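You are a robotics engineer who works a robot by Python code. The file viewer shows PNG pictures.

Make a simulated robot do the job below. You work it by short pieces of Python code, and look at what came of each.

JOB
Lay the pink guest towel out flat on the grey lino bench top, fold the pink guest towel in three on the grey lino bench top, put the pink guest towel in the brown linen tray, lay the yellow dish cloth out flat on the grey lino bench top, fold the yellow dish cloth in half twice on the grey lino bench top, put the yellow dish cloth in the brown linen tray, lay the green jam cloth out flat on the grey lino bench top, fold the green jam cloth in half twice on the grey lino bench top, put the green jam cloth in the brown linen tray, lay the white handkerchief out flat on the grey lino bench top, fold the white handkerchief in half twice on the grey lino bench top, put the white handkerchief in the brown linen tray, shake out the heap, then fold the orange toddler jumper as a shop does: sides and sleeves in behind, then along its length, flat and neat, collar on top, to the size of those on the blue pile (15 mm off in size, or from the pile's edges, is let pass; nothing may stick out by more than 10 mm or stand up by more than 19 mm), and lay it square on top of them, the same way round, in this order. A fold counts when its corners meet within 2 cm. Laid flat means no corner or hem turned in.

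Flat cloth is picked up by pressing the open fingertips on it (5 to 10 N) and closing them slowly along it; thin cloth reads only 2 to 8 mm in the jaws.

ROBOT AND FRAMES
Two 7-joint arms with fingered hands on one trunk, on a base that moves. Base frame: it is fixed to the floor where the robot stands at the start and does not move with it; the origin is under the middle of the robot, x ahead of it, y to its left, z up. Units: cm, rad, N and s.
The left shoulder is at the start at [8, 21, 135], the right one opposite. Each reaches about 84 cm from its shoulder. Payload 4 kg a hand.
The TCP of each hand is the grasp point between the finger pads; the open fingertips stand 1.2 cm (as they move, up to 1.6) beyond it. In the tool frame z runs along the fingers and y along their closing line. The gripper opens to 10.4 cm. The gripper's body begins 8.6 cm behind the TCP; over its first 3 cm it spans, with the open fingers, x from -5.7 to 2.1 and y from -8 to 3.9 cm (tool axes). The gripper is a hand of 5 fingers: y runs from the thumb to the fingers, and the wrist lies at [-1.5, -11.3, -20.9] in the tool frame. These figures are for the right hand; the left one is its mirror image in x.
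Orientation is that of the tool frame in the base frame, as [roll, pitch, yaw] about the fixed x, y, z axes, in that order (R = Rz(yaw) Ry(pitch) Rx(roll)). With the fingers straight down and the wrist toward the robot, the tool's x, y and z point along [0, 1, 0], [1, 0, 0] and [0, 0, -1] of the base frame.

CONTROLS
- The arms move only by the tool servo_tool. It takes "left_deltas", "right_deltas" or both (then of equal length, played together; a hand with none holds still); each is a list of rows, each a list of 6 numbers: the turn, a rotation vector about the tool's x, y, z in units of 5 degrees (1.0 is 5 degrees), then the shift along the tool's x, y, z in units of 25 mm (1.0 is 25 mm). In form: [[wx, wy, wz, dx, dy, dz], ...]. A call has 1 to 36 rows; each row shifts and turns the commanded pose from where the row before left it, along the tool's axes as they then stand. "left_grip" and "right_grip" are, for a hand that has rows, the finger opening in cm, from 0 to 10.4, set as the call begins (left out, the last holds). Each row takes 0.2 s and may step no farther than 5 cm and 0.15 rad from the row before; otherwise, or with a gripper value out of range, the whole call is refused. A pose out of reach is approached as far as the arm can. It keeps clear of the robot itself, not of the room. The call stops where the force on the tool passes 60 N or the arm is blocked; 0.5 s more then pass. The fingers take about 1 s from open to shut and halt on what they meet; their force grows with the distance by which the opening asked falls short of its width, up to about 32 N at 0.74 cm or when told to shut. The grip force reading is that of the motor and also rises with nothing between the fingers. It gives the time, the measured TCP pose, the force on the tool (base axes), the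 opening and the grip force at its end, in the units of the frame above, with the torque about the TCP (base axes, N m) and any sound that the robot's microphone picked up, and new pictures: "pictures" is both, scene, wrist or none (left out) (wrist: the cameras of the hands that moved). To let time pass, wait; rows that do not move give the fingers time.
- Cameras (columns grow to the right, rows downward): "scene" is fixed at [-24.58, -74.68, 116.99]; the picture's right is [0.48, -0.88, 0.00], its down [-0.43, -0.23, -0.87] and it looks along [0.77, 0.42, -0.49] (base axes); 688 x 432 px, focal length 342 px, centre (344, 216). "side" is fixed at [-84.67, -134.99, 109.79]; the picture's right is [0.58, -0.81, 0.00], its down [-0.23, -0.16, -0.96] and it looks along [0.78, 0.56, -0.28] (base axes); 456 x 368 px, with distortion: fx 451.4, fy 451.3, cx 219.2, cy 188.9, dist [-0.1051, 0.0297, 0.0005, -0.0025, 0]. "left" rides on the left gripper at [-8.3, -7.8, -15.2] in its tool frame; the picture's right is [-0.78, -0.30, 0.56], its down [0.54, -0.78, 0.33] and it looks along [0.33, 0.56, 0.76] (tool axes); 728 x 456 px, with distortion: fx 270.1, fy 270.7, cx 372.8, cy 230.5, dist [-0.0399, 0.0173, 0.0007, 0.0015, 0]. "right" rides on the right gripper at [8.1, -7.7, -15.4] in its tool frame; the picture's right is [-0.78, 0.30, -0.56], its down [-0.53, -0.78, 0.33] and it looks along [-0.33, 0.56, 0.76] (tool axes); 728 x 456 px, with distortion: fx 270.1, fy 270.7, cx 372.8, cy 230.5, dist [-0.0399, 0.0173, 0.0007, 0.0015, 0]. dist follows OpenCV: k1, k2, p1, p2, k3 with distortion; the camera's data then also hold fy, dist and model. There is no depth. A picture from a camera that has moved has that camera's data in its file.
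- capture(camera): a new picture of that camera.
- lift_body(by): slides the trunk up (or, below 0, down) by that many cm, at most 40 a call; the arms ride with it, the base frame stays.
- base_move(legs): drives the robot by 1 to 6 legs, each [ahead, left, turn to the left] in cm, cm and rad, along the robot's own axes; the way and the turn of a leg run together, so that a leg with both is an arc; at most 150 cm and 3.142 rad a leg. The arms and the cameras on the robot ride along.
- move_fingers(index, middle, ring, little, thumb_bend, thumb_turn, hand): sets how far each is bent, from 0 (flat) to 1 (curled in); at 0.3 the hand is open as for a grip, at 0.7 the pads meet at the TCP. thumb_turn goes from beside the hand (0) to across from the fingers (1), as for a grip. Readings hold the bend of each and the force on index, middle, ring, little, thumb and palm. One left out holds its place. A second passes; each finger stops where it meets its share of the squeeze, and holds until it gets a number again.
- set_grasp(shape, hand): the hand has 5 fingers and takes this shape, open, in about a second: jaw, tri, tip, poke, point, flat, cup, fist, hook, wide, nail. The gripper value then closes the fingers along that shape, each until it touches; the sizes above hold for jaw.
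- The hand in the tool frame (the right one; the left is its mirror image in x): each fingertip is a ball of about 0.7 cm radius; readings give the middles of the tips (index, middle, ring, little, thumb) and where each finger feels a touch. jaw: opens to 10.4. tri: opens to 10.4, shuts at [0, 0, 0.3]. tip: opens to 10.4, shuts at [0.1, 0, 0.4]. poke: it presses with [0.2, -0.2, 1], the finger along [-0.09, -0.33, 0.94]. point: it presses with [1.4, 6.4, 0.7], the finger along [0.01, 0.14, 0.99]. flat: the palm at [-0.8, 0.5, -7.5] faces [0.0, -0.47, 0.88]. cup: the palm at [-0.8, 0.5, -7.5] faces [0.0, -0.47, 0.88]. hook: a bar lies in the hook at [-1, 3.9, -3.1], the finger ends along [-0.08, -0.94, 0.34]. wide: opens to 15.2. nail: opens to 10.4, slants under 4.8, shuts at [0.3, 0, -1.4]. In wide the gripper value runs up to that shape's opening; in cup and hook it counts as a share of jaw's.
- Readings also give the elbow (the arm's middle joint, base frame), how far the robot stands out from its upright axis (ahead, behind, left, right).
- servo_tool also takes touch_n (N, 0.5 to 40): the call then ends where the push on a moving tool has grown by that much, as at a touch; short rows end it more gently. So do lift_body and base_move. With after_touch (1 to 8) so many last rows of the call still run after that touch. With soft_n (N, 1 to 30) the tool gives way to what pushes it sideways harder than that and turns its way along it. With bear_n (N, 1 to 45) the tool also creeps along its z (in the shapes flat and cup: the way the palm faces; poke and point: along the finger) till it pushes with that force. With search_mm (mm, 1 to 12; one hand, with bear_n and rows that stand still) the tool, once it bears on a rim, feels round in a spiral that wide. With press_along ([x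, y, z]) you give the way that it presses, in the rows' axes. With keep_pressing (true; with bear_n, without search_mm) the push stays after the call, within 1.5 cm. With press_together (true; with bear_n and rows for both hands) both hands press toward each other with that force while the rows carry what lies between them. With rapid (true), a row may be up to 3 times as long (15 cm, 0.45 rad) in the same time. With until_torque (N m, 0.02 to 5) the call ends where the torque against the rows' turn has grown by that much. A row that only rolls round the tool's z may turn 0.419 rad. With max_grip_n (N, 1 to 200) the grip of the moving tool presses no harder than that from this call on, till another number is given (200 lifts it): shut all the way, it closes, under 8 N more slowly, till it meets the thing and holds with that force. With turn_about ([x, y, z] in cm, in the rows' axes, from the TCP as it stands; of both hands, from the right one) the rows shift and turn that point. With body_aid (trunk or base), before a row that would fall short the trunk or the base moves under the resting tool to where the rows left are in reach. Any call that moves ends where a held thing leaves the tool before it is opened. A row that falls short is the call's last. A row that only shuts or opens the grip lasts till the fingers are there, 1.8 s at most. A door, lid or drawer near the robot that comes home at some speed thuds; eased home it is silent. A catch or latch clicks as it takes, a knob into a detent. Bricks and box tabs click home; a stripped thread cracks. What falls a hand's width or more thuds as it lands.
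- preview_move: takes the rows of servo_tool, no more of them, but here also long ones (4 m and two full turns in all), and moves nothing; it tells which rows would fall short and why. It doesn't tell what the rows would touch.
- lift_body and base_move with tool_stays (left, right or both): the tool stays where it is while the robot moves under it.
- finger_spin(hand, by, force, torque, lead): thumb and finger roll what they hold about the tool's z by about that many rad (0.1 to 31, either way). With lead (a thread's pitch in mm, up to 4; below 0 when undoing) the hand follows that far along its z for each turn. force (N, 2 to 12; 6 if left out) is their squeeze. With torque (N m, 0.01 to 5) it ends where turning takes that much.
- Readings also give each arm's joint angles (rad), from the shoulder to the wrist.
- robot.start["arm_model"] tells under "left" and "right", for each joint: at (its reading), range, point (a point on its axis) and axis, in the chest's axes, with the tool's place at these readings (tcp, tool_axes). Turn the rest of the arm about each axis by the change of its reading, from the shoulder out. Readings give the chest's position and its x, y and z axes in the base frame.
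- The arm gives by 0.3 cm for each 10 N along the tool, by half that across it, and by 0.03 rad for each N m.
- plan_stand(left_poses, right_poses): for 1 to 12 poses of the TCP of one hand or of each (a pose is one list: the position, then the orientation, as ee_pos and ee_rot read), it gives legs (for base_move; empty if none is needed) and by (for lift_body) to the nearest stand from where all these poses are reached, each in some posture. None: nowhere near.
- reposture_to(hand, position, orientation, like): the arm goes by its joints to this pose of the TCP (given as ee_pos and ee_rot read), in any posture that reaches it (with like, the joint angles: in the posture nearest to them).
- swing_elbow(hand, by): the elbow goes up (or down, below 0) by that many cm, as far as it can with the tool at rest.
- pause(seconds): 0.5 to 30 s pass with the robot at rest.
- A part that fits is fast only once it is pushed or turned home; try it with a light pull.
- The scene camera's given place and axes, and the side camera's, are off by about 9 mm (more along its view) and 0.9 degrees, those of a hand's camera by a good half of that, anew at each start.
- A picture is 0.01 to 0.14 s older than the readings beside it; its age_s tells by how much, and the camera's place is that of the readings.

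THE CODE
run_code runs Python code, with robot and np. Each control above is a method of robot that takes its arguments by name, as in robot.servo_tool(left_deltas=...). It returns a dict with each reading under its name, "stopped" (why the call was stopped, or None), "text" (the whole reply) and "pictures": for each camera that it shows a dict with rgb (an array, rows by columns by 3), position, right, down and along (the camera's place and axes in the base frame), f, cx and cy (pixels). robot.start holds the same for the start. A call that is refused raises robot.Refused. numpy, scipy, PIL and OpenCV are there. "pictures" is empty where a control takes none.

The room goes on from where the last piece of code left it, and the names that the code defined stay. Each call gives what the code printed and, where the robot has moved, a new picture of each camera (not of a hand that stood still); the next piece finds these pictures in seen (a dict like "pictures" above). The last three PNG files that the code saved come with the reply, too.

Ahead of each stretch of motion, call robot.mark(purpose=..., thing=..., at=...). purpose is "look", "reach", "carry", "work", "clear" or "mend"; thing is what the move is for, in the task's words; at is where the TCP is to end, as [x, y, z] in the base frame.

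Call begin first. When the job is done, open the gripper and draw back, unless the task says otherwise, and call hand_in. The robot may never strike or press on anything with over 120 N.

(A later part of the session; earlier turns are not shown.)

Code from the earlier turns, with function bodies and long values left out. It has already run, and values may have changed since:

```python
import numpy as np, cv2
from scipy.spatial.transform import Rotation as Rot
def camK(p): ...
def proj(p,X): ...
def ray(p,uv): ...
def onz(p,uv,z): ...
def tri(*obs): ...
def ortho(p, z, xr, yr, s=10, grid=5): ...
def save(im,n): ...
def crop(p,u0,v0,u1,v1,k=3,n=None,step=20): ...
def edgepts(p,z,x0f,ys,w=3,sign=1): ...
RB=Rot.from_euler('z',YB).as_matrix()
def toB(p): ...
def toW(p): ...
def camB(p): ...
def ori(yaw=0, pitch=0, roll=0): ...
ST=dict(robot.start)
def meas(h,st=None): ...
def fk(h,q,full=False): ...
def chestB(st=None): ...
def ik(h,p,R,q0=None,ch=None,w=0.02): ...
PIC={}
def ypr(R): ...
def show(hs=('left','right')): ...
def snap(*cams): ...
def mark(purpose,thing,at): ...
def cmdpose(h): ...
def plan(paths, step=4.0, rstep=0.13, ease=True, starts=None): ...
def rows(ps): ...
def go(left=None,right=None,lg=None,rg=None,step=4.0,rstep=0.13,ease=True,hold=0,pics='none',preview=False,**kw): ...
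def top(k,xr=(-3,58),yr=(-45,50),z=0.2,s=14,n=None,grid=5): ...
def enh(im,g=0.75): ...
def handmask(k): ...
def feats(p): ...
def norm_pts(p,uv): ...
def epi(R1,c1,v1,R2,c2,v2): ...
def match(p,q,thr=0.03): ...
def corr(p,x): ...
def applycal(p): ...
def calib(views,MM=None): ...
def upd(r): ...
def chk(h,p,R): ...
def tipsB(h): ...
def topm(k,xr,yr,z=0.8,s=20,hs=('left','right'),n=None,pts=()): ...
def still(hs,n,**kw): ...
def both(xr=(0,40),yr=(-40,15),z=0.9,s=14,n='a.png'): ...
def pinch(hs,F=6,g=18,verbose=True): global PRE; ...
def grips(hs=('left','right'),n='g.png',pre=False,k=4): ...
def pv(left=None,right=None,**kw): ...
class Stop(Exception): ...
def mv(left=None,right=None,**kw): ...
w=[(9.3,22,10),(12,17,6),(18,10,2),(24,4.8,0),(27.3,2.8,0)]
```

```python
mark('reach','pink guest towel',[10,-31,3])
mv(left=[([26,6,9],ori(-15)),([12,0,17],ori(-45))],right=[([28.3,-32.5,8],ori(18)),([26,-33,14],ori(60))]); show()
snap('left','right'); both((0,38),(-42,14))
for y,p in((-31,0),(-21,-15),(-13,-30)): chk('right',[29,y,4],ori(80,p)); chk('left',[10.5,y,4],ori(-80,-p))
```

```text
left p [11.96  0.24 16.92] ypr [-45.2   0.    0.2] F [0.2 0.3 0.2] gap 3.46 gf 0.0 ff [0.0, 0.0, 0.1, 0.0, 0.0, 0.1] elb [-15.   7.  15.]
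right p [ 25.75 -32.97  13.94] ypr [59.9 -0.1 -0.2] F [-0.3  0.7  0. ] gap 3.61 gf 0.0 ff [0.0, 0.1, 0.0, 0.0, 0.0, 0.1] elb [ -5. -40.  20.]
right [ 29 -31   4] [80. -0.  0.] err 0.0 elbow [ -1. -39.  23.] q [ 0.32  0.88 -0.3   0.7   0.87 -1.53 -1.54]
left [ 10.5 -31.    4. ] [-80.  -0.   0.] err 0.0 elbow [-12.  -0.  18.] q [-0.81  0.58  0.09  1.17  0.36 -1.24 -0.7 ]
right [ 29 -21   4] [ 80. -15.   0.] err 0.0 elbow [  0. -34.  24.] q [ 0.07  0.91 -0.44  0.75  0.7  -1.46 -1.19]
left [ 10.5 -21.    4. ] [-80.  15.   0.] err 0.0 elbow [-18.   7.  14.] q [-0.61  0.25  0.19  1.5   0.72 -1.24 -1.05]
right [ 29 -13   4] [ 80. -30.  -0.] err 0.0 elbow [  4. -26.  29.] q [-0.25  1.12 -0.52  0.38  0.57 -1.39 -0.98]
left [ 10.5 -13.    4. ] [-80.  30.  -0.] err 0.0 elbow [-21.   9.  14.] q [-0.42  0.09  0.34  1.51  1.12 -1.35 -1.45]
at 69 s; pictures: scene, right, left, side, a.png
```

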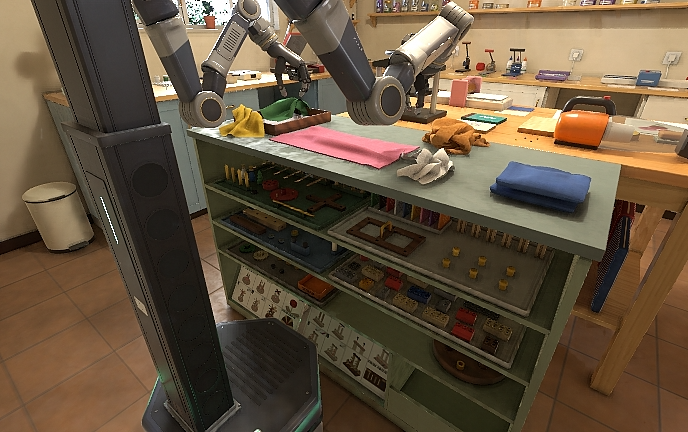

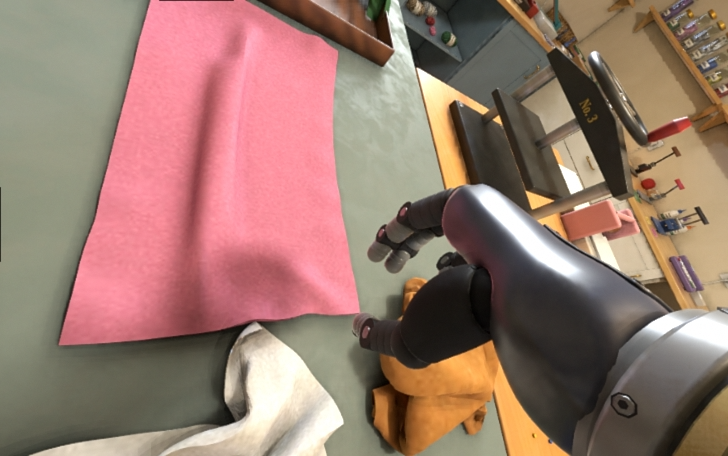

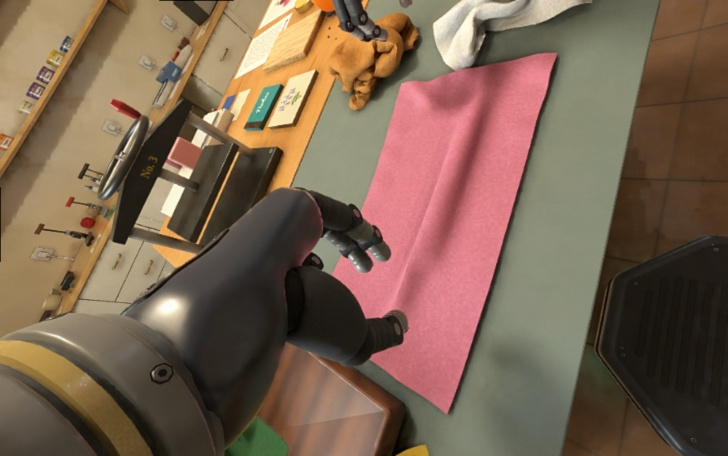

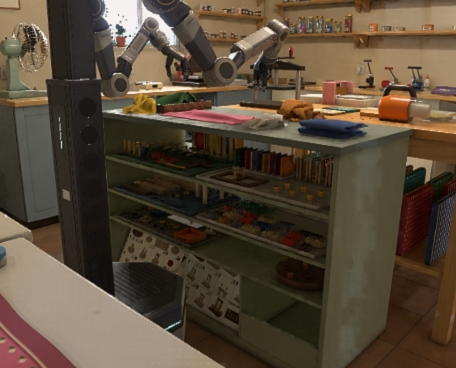

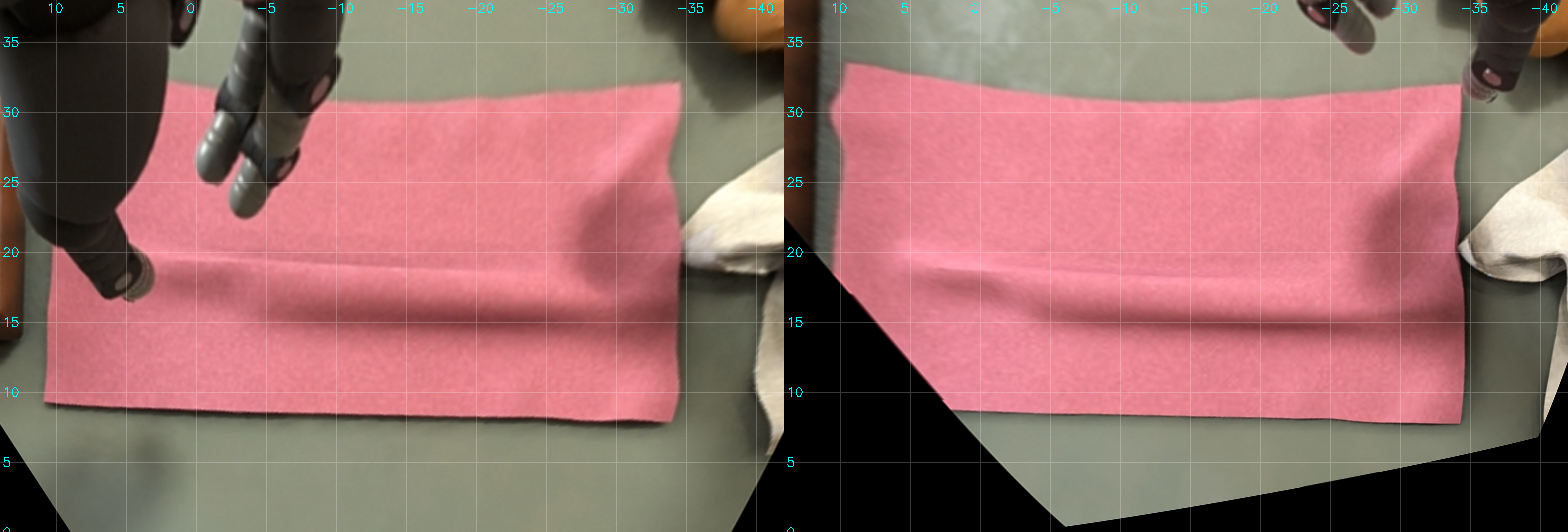

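```python
mark('work','pink guest towel',[30.3,-15,2.6])
mv(right=[([27,-18,8],ori(68)),([27.6,-15.5,2.9],ori(70))],rg=9)
still(['right'],2,bear_n=3); show(['right'])
p,R=cmdpose('right'); go(right=[(p+[2.4,0,0],R)],step=0.8,bear_n=3); show(['right'])
mark('reach','pink guest towel',[29.3,-31,2.7])
mv(right=[([30,-16,6],ori(70)),([29.3,-29,8],ori(80)),([29.3,-31,6.5],ori(82))],rg=3.3)
snap('left','right'); both((0,38),(-42,14))
```

```text
right p [ 27.72 -15.39   2.8 ] ypr [70.   0.2  0. ] F [-0.3  0.8  0.2] gap 9.09 gf 0.0 ff [0.0, 0.0, 0.0, 0.0, 0.1, 0.0] elb [ -4. -34.  20.]
right p [ 30.11 -15.32   2.44] ypr [70.   0.3  0.1] F [-1.   0.2  2. ] gap 9.1 gf 0.1 ff [0.0, 0.0, 0.1, 0.1, 0.0, 0.0] elb [ -2. -33.  22.]
at 76 s; pictures: scene, right, side, a.png
```

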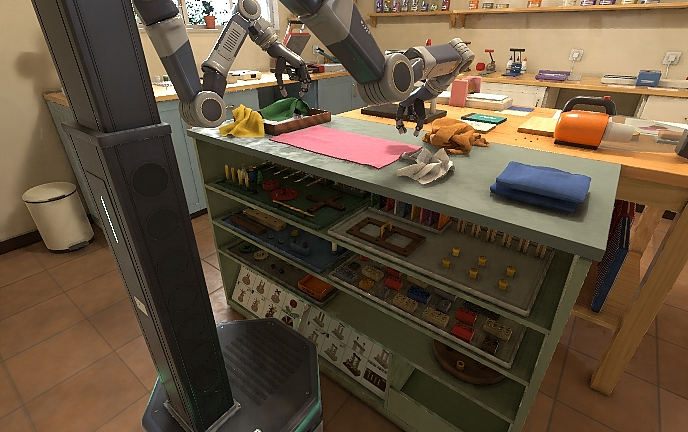

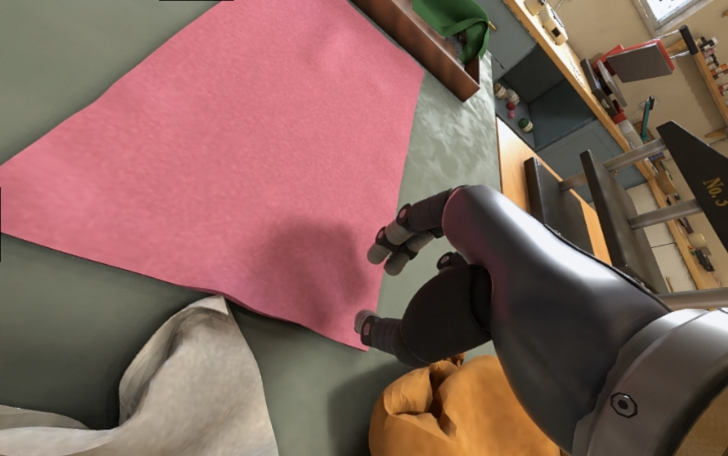

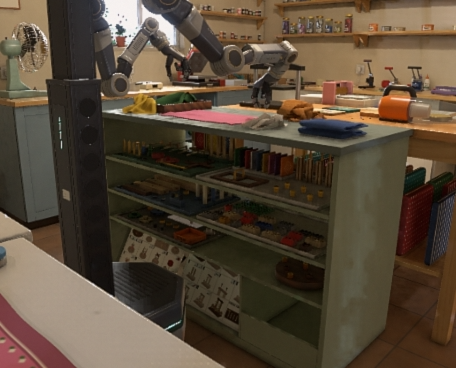

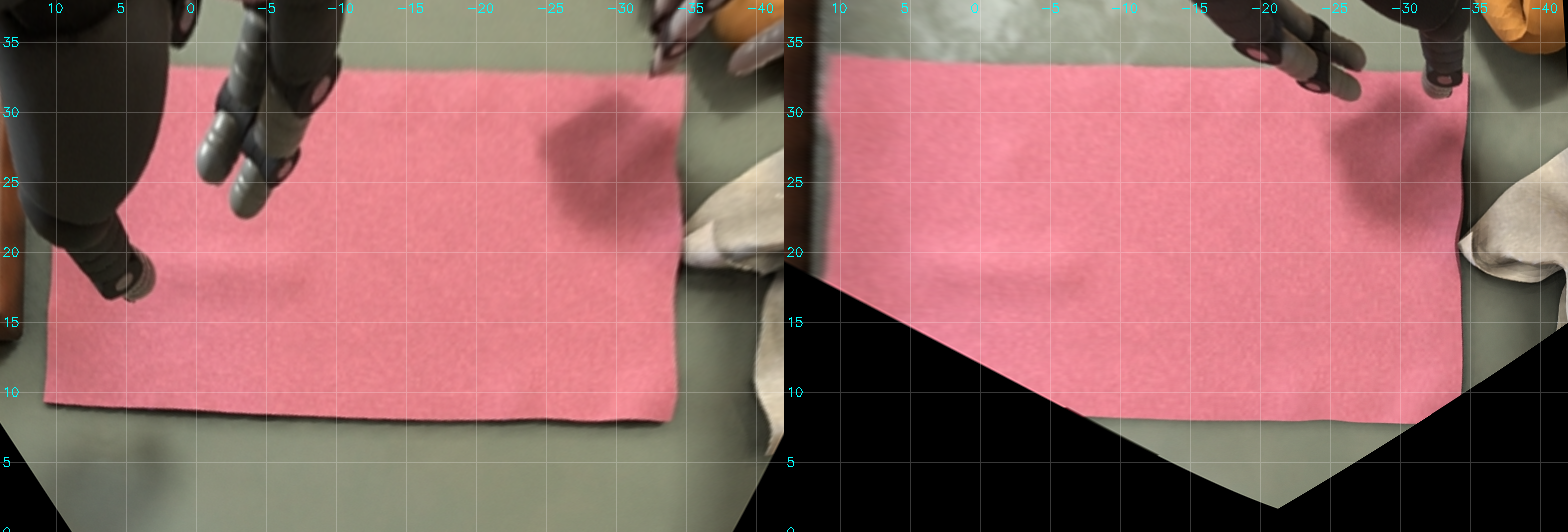

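```python
def pinch(hs,F=6,g=18,shift=None,n=4):
    kw={h+'_grip':0 for h in hs}
    still(hs,4,bear_n=F); z0={h:meas(h)[0].round(2) for h in hs}
    snap(*hs); global PRE; PRE={h:PIC[h] for h in hs}
    a={}
    for h in hs:
        d=meas(h)[1].T@np.array(list(shift[h] if isinstance(shift,dict) else shift)+[0.])/2.5/n if shift is not None else np.zeros(3)
        a[h+'_deltas']=[[0,0,0,float(d[0]),float(d[1]),0]]*n
    upd(robot.servo_tool(**a,bear_n=F,max_grip_n=7.5,**kw))
    still(hs,2,max_grip_n=g,**kw)
    for h in hs:
        t=np.array(ST[h+'_fingertips']); print(h,'pressed at',z0[h],'now',meas(h)[0].round(2),'tipgap',(t[:2,1]-t[4,1]).round(2),'gap',ST[h+'_finger_gap'],'F',ST[h+'_wrist_force'])
upd(robot.pause(seconds=1.0))
mark('reach','pink guest towel',[10.2,-30.9,2.7])
mv(left=[([10.5,-22,12],ori(-72)),([10.2,-30.9,6],ori(-82)),([10.2,-30.9,2.7],ori(-82))],right=[([29.8,-31.2,6.5],ori(82)),([30.3,-31.5,5.5],ori(82)),([30.3,-31.5,2.7],ori(82))],lg=3.3); show()
pinch(['left','right'],shift=(0,1.5)); grips(pre=True,k=2)
```

```text
left p [ 10.34 -30.96   2.76] ypr [-81.8   0.   -0.2] F [-0.4  1.2  0.8] gap 3.37 gf 0.0 ff [0.1, 0.0, 0.0, 0.0, 0.0, 0.0] elb [-11.   0.  18.]
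right p [ 30.48 -31.61   2.49] ypr [81.8 -0.1 -0.1] F [-0.2 -0.7  1.3] gap 3.36 gf 0.1 ff [0.1, 0.1, 0.0, 0.0, 0.1, 0.1] elb [  1. -39.  25.]
left pressed at [ 10.31 -31.     2.55] now [ 10.49 -29.53   2.54] tipgap [1.4  1.48] gap 0.01 F [0.3, -0.8, 7.8]
right pressed at [ 30.42 -31.6    2.48] now [ 30.48 -30.15   2.41] tipgap [0.33 1.05] gap 0.0 F [0.2, -0.1, 6.8]
at 84 s; pictures: scene, right, left, side, g.png
```

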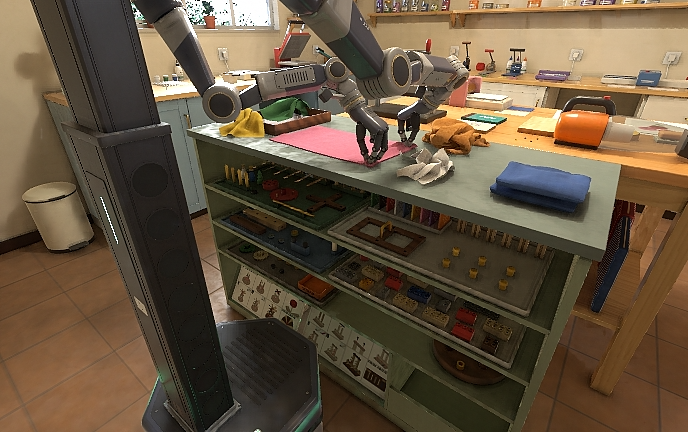

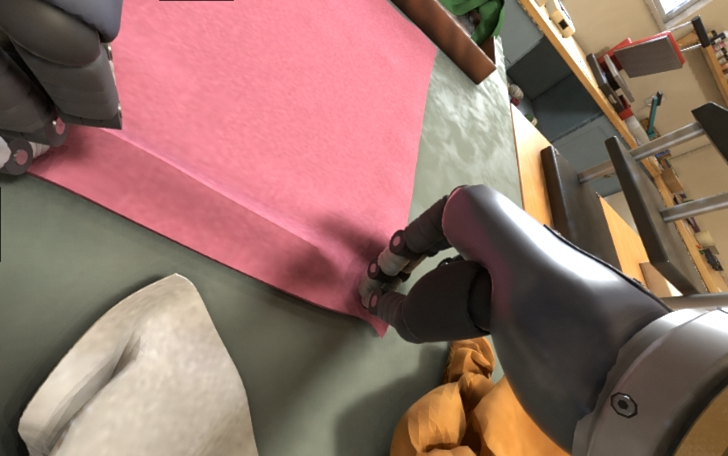

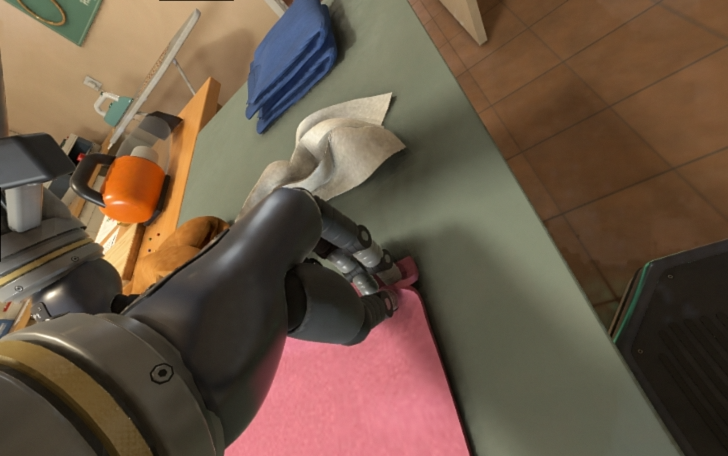

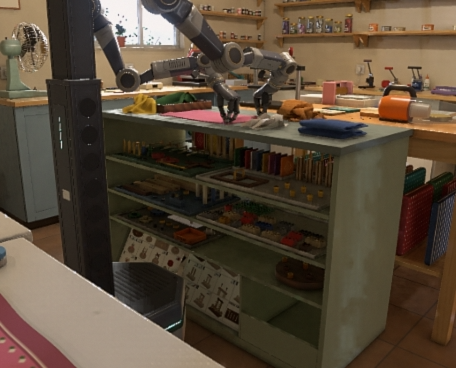

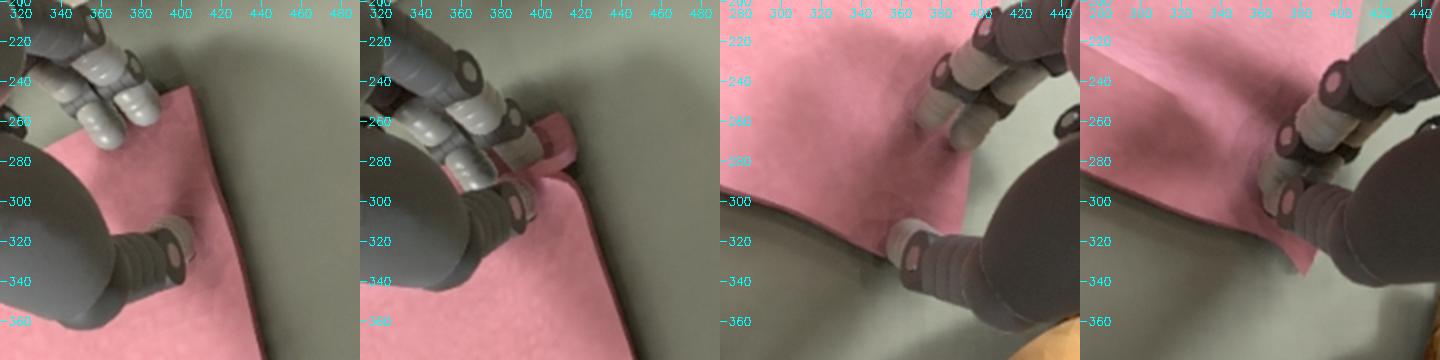

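```python
def bal(h):
    p,R=meas(h); F=R.T@RB.T@np.array(ST.get(h+'_mean force',ST[h+'_wrist_force'])); M=R.T@RB.T@np.array(ST[h+'_moment'])*100
    t=np.array(ST[h+'_fingertips']); a=(t[:2,1].mean()-t[4,1])/2
    # contact force on the tool is along -z ; M_x = y*Fz - z*Fy
    yc=(M[0]+1.1*F[1])/min(F[2],-1); xc=-(M[1]-1.1*F[0])/min(F[2],-1)
    return round(-F[2],1),round(yc/max(a,.5),2),round(xc,2)
mark('mend','pink guest towel',[30.3,-31.0,2.5])
go(right=[([30.4,-30.5,3.8],ori(82,1)),([30.2,-30.6,4.0],ori(82,2))],rg=3.4,step=0.8,hold=1)
snap('right'); topm('right',(22,38),(-40,-22),z=.9,s=36,n='a.png'); print(ST['right_fingertips'])
```

```text
[[0.79, 2.45, 0.39], [-0.89, 2.41, 0.42], [-2.4, -0.67, -5.67], [-3.57, -0.95, -6.27], [0.04, -2.52, 0.24]]
at 85 s; pictures: scene, right, side, a.png
```

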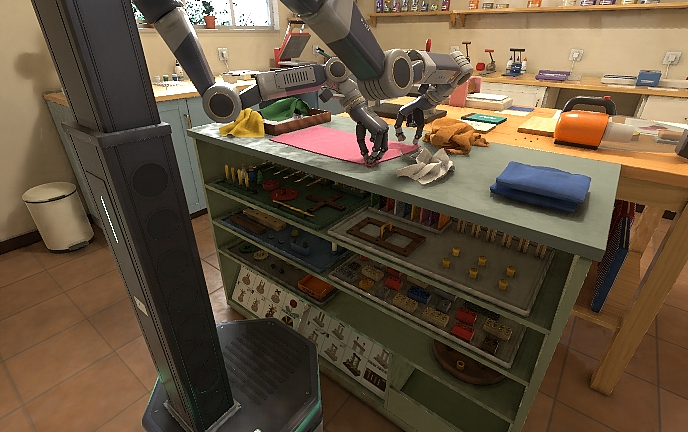

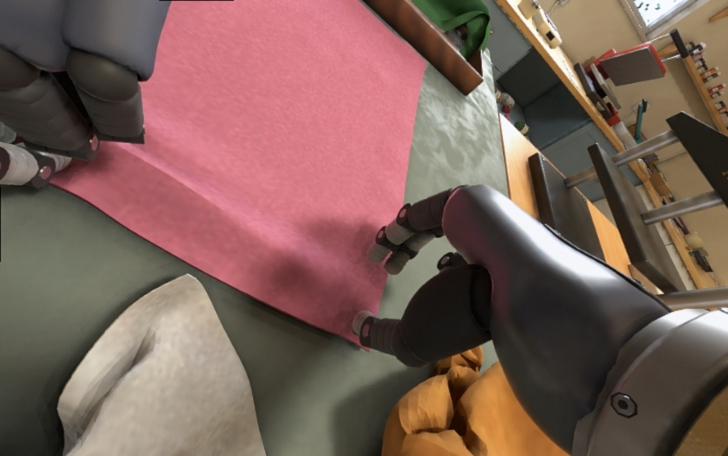

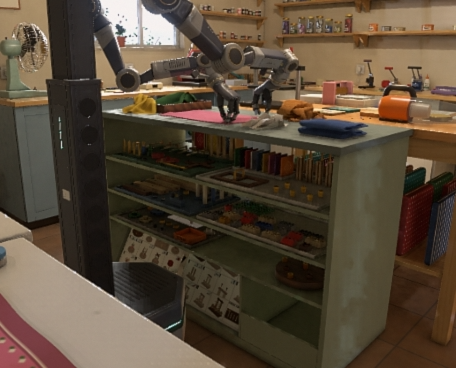

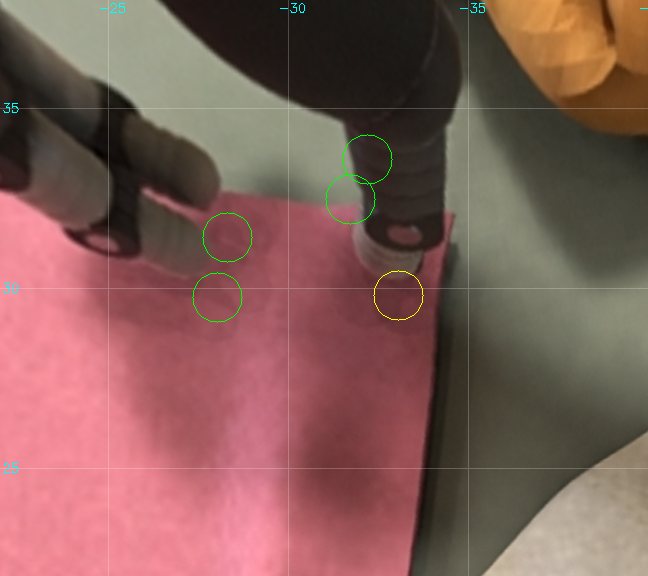

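```python
go(right=[([29.9,-30.5,2.6],ori(82,2))],step=1)
r=still(['right'],4,bear_n=8); show(['right']); print(bal('right'),ST['right_moment'],ST['right_mean force'],ST['right_fingertips'])
for i in range(3):
    r=upd(robot.capture(camera='right')); print(bal('right'),ST['right_moment'],[k for k in r])
```

```text
right p [ 29.89 -30.36   2.52] ypr [81.9  2.  -0.1] F [-0.7 -0.7  8.2] gap 3.42 gf 0.1 ff [0.0, 0.0, 0.0, 0.1, 0.0, 0.1] elb [ -0. -39.  25.]
(np.float64(5.5), np.float64(-1.26), np.float64(-0.03)) [-0.17, 0.06, -0.03] [-1.21, -0.68, 5.51] [[0.85, 2.39, 0.36], [-0.89, 2.41, 0.42], [-2.4, -0.67, -5.67], [-3.57, -0.95, -6.27], [0.04, -2.52, 0.24]]
(np.float64(5.5), np.float64(-1.26), np.float64(-0.03)) [-0.17, 0.06, -0.03] ['stopped', 'text', 'taken', 'pictures']
(np.float64(5.5), np.float64(-1.26), np.float64(-0.03)) [-0.17, 0.06, -0.03] ['stopped', 'text', 'taken', 'pictures']
(np.float64(5.5), np.float64(-1.26), np.float64(-0.03)) [-0.17, 0.06, -0.03] ['stopped', 'text', 'taken', 'pictures']
at 88 s; pictures: scene, right, side
```

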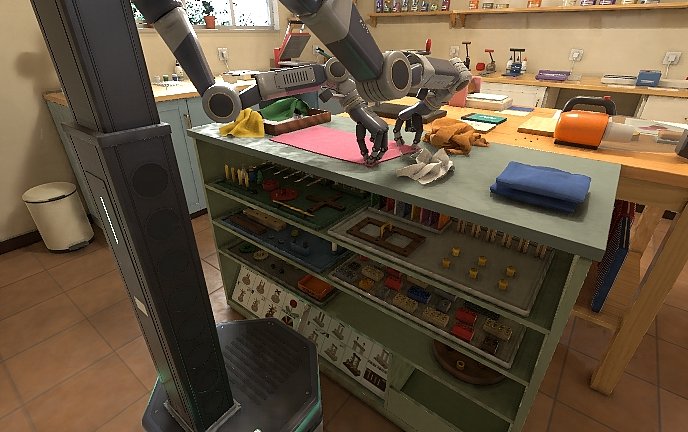

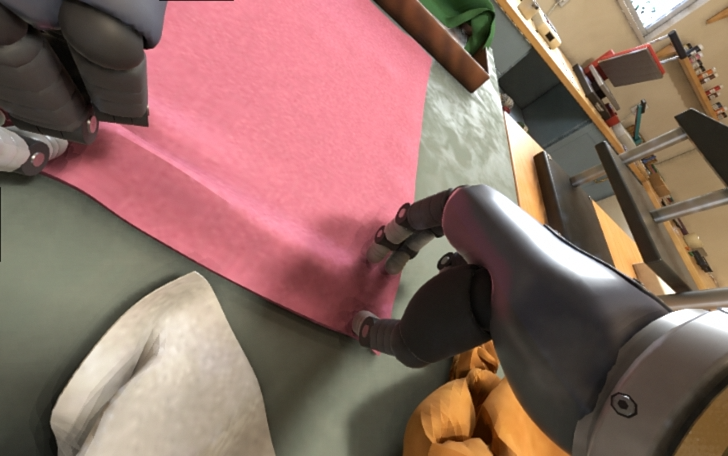

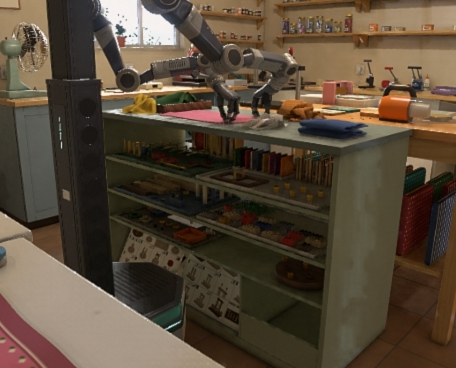

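```python
def bal(h):
    p,R=meas(h); F=R.T@RB.T@np.array(ST[h+'_wrist_force']); M=R.T@RB.T@np.array(ST[h+'_moment'])*100
    t=np.array(ST[h+'_fingertips']); a=(t[:2,1].mean()-t[4,1])/2
    yc=(M[0]+1.1*F[1])/min(F[2],-1); xc=-(M[1]-1.1*F[0])/min(F[2],-1)
    return float(round(-F[2],1)),float(round(yc/max(a,.5),2)),float(round(xc,2))
def tilt(d,F=8,n=3):
    # d: hand -> degrees of extra pitch (>0 thumb lower)
    a={h+'_deltas':[[-float(v)/5,0,0,0,0,0]]+[[0.]*6]*n for h,v in d.items()}
    upd(robot.servo_tool(**a,bear_n=F))
print(bal('right'), ypr(meas('right')[1]@Rot.from_rotvec([np.radians(1),0,0]).as_matrix()))
tilt({'right':-1.2}); show(['right']); print(bal('right'))
```

```text
(8.2, -0.86, 0.03) [81.92379485  1.03930675 -0.11461041]
right p [ 29.88 -30.34   2.49] ypr [81.8  1.5 -0.1] F [-0.9 -0.4  8.2] gap 3.41 gf 0.0 ff [0.1, 0.1, 0.0, 0.0, 0.0, 0.0] elb [ -0. -38.  25.]
(8.2, -0.53, 0.11)
at 89 s; pictures: scene, side
```

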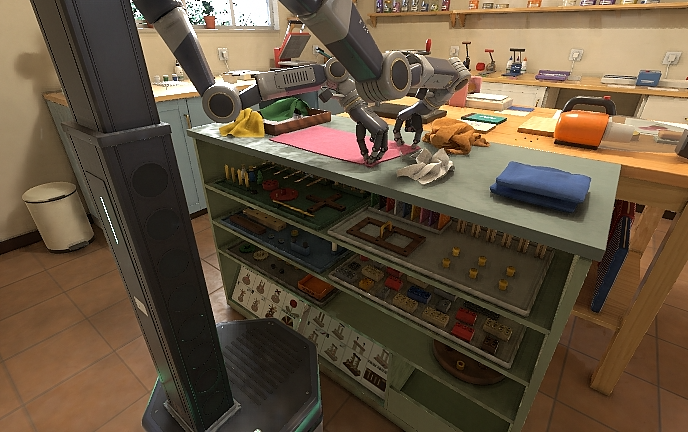

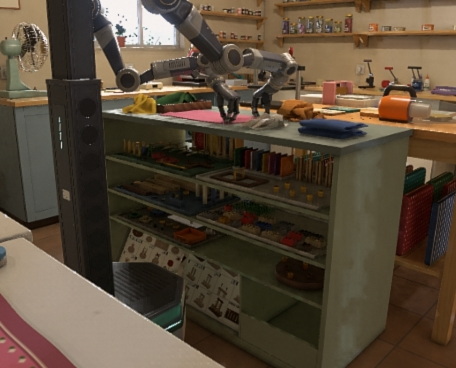

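```python
def close(hs,F=8,g=18,shift=None,n=4):
    kw={h+'_grip':0 for h in hs}; a={}
    for h in hs:
        d=meas(h)[1].T@np.array(list(shift[h] if isinstance(shift,dict) else shift)+[0.])/2.5/n if shift is not None else np.zeros(3)
        a[h+'_deltas']=[[0,0,0,float(d[0]),float(d[1]),0]]*n
    t0=ST['time_s']; upd(robot.servo_tool(**a,bear_n=F,max_grip_n=7.5,**kw))
    mid={h:(tipgap(h),bal(h)) for h in hs}; t1=ST['time_s']
    still(hs,2,max_grip_n=g,**kw)
    for h in hs: print(h,'mid',mid[h],'dt',round(t1-t0,1),'now',meas(h)[0].round(2),'tipgap',tipgap(h),'gap',ST[h+'_finger_gap'],'F',ST[h+'_wrist_force'])
def tipgap(h):
    t=np.array(ST[h+'_fingertips']); return (t[:2,1]-t[4,1]).round(2).tolist()
close(['right'],shift=(0,1.0)); grips(['right'])
```

```text
right mid ([1.94, 1.99], (8.1, -1.01, 0.48)) dt 1.3 now [ 30.05 -29.34   2.54] tipgap [1.45, 1.15] gap 0.02 F [1.1, -0.9, 8.8]
at 92 s; pictures: scene, right, side, g.png
```

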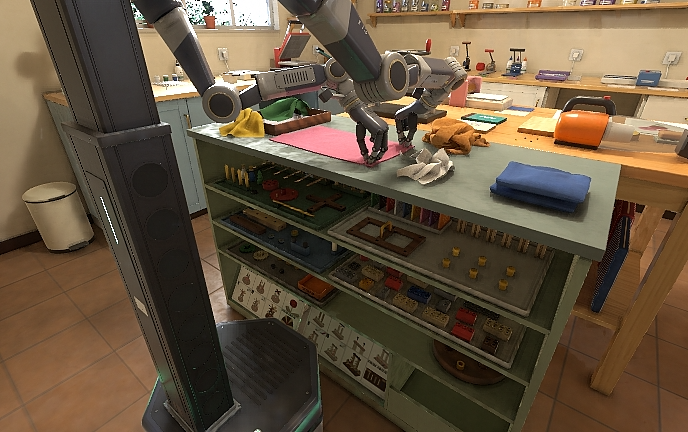

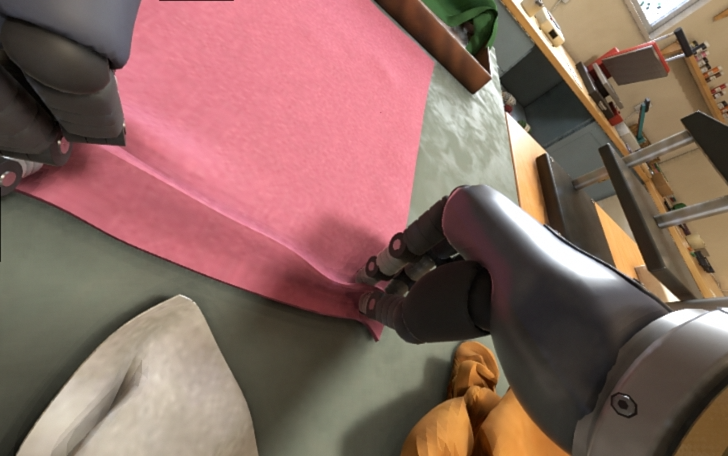

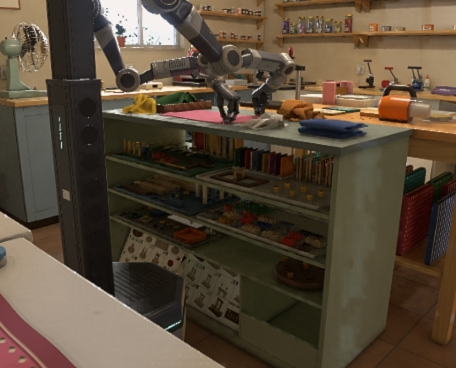

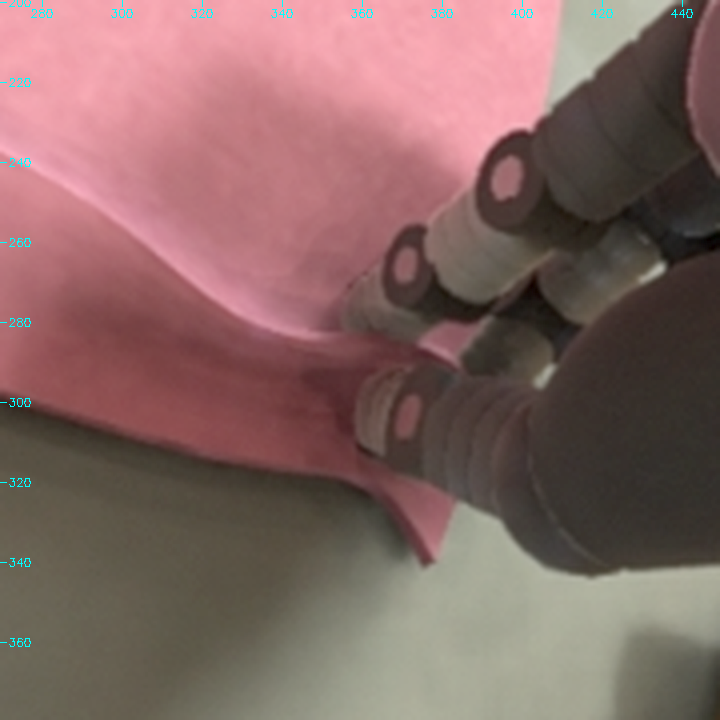

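```python
def arc(h,end,H,tiltv,yaw,zend,fr=(0.08,0.27,0.55,0.82,1.0),hs=(0.42,0.85,1.0,0.72,0.0)):
    p=meas(h)[0]; end=np.array(end,float); w=[]
    for f,k in zip(fr,hs):
        xy=p[:2]+(end-p[:2])*f
        z=2.6+H*k if f<0.6 else zend+(2.6+H-zend)*k
        w.append(([xy[0],xy[1],z],ori(yaw,tiltv*min(1,f*1.25))))
    return w
mark('work','pink guest towel',[11,-13,4.8])
mv(left=arc('left',(11.0,-12.9),8.0,24,-82,4.8),right=arc('right',(30.5,-14.5),7.5,-24,80,4.8),step=2.2); show()
snap('left','right','scene'); both((0,38),(-32,14),z=1.5,s=16)
```

```text
left p [ 10.89 -12.65   4.62] ypr [-81.9  23.6  -0.3] F [ 0.7 -0.6  0. ] gap 0.01 gf 17.8 ff [0.0, 0.0, 0.1, 0.0, 0.1, 0.0] elb [-20.   9.  14.]
right p [ 30.26 -14.5    4.51] ypr [ 80.4 -24.4   0.3] F [-0.3 -0.  -0.6] gap 0.02 gf 17.9 ff [0.0, 0.0, 0.0, 0.0, 0.1, 0.1] elb [  4. -28.  29.]
at 95 s; pictures: scene, right, left, side, a.png
```

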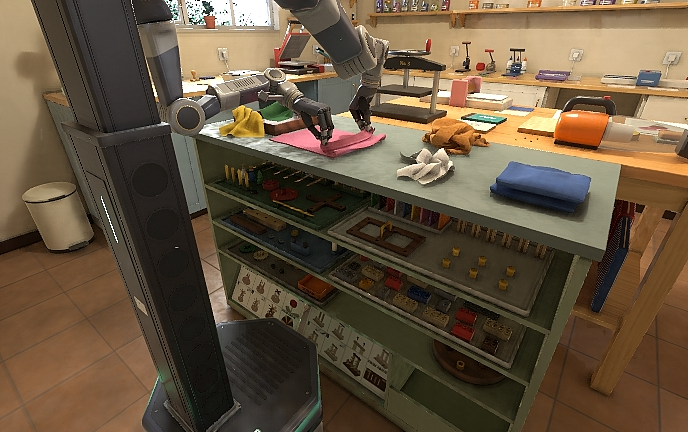

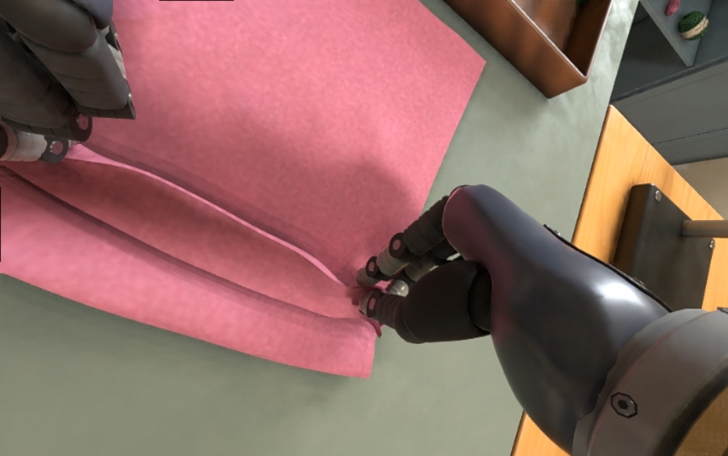

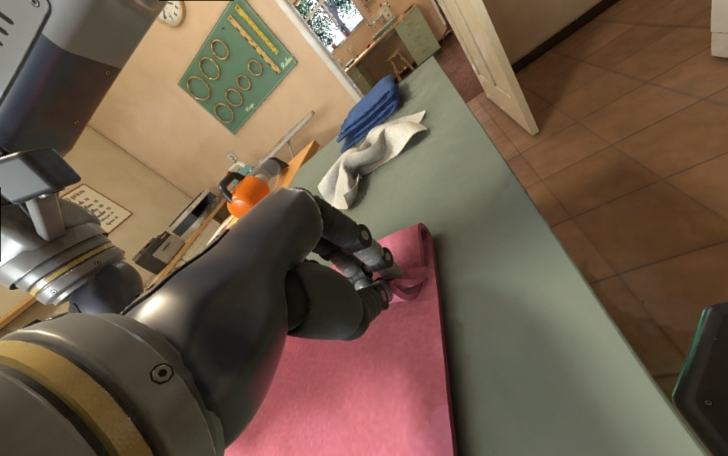

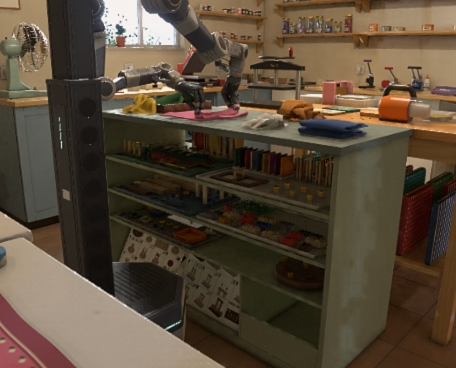

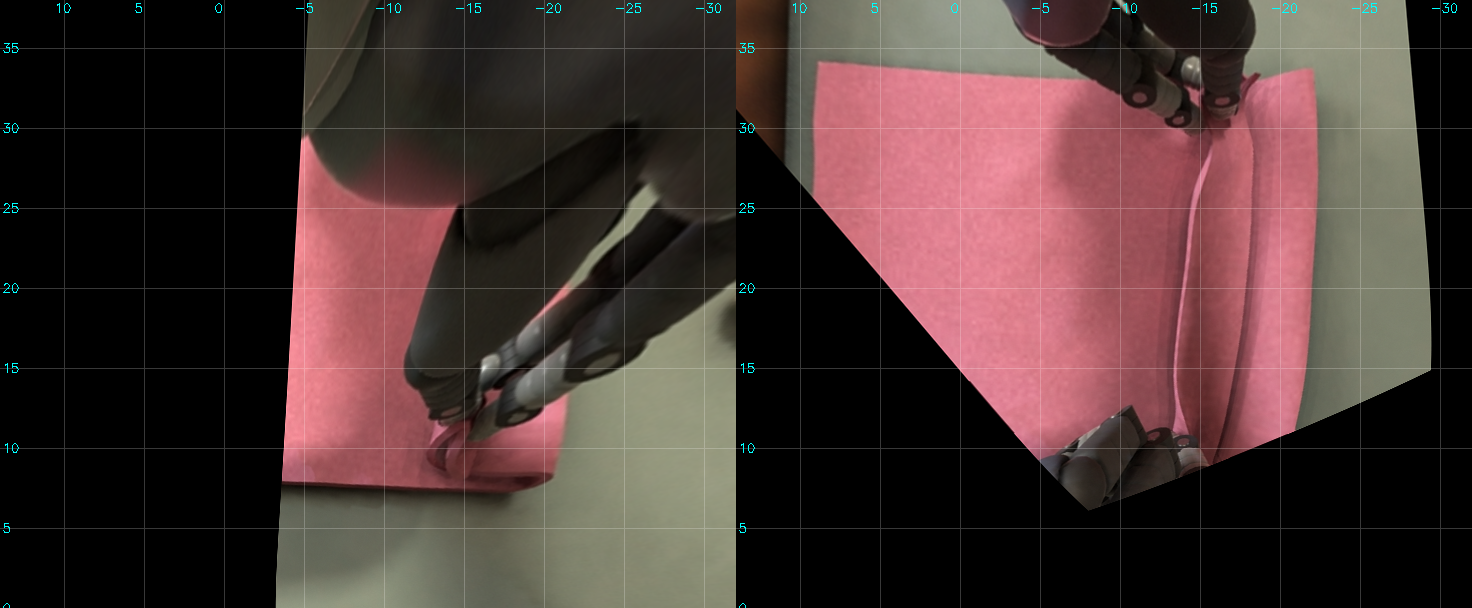

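```python
mv(left=[([10.9,-10.9,5.0],ori(-82,28))],right=[([30.4,-11.9,5.0],ori(78,-26))],step=1.2); show()
snap('left','right'); i1=top('right',(0,38),(-28,14),z=1.5,s=16)
mark('clear','pink guest towel',[11,-5,12])
mv(left=[([10.9,-9.5,5.6],None),([10.9,-6.5,7.5],ori(-80,18)),([10.5,-4,13],ori(-70,0))],right=[([30.4,-10.5,5.6],None),([30.2,-8,7.5],ori(72,-16)),([27,-8,13],ori(55,0))],lg=4.5,rg=4.5,step=1.6); show()
snap('left','right'); save(np.hstack([i1,top('right',(0,38),(-28,14),z=1.5,s=16)]),'a.png')
```

```text
left p [ 10.91 -11.     4.95] ypr [-81.9  28.3   0.2] F [0.5 0.1 0.2] gap 0.01 gf 18.4 ff [0.0, 0.0, 0.1, 0.1, 0.1, 0.0] elb [-20.   9.  14.]
right p [ 30.24 -11.98   5.02] ypr [ 78.1 -26.2  -0.2] F [-0.8  0.1  0.2] gap 0.02 gf 17.5 ff [0.1, 0.1, 0.0, 0.1, 0.0, 0.1] elb [  4. -26.  30.]
left p [10.48 -4.04 13.18] ypr [-70.1  -0.4   0.1] F [ 0.5  0.1 -1.2] gap 4.49 gf 0.1 ff [0.0, 0.0, 0.0, 0.0, 0.1, 0.0] elb [-15.   7.  15.]
right p [27.19 -7.8  12.9 ] ypr [55.1 -0.1  0.3] F [1.  0.8 0.9] gap 4.45 gf 0.0 ff [0.0, 0.1, 0.0, 0.1, 0.1, 0.0] elb [ -2. -31.  21.]
at 99 s; pictures: scene, right, left, side, a.png
```

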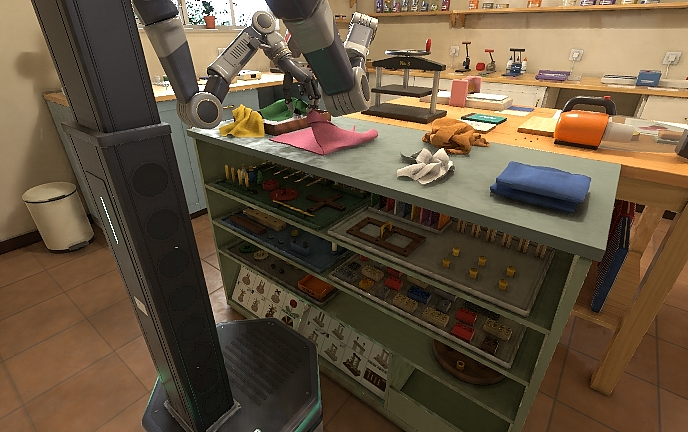

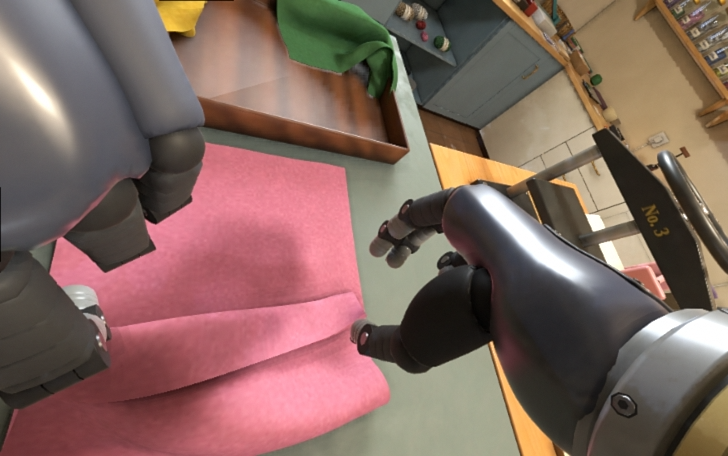

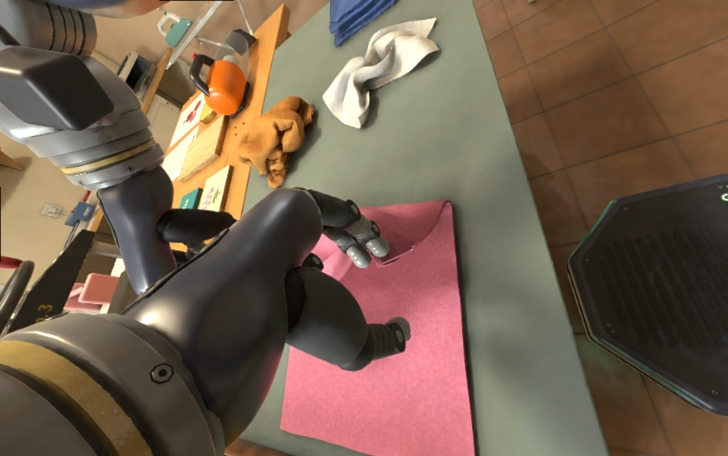

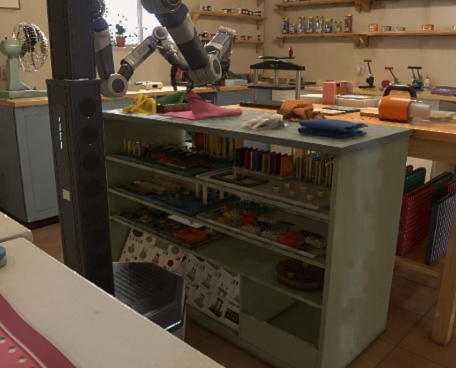

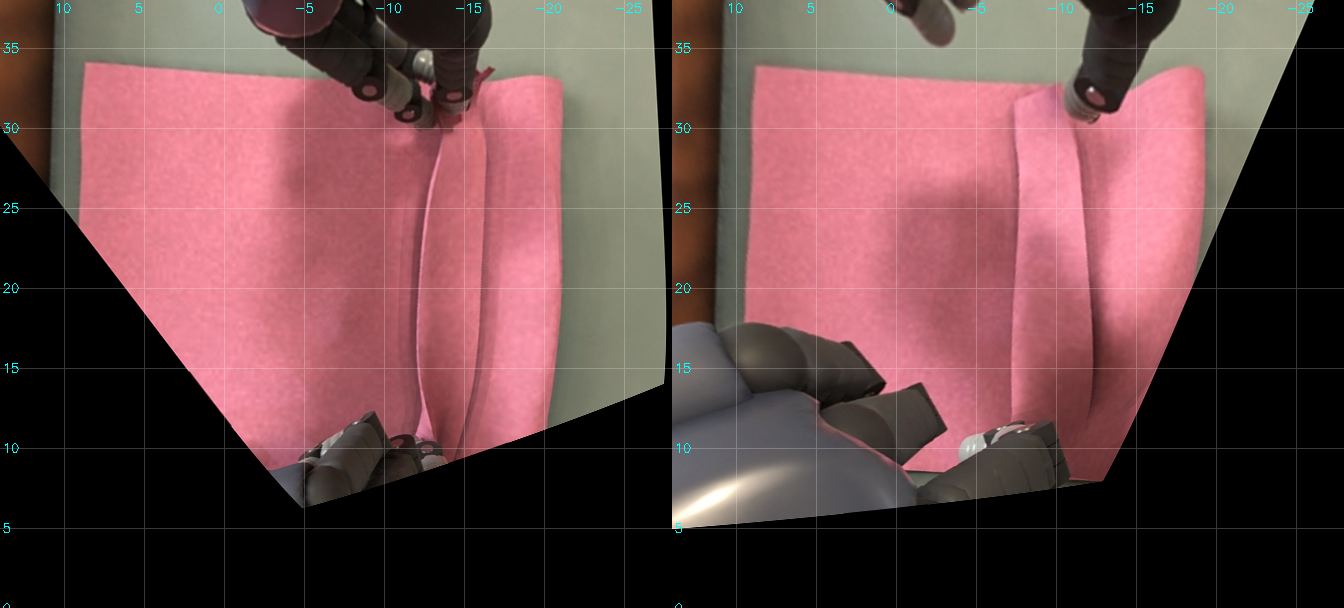

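```python
snap('left','right','scene','side')
save(enh(np.hstack([crop(PIC['left'],300,170,480,350,4),crop(PIC['scene'],265,65,385,185,6)]),.7),'a.png')
save(enh(crop(PIC['side'],150,70,260,130,10),.7),'b.png')
print(tipsB('left').round(1))
```

```text
[[10.6 -7.1 12.7]
 [12.3 -6.5 12.7]
 [12.6 -2.6 18.8]
 [13.7 -2.1 19.4]
 [ 9.4 -1.1 12.9]]
at 99 s; pictures: a.png, b.png
```

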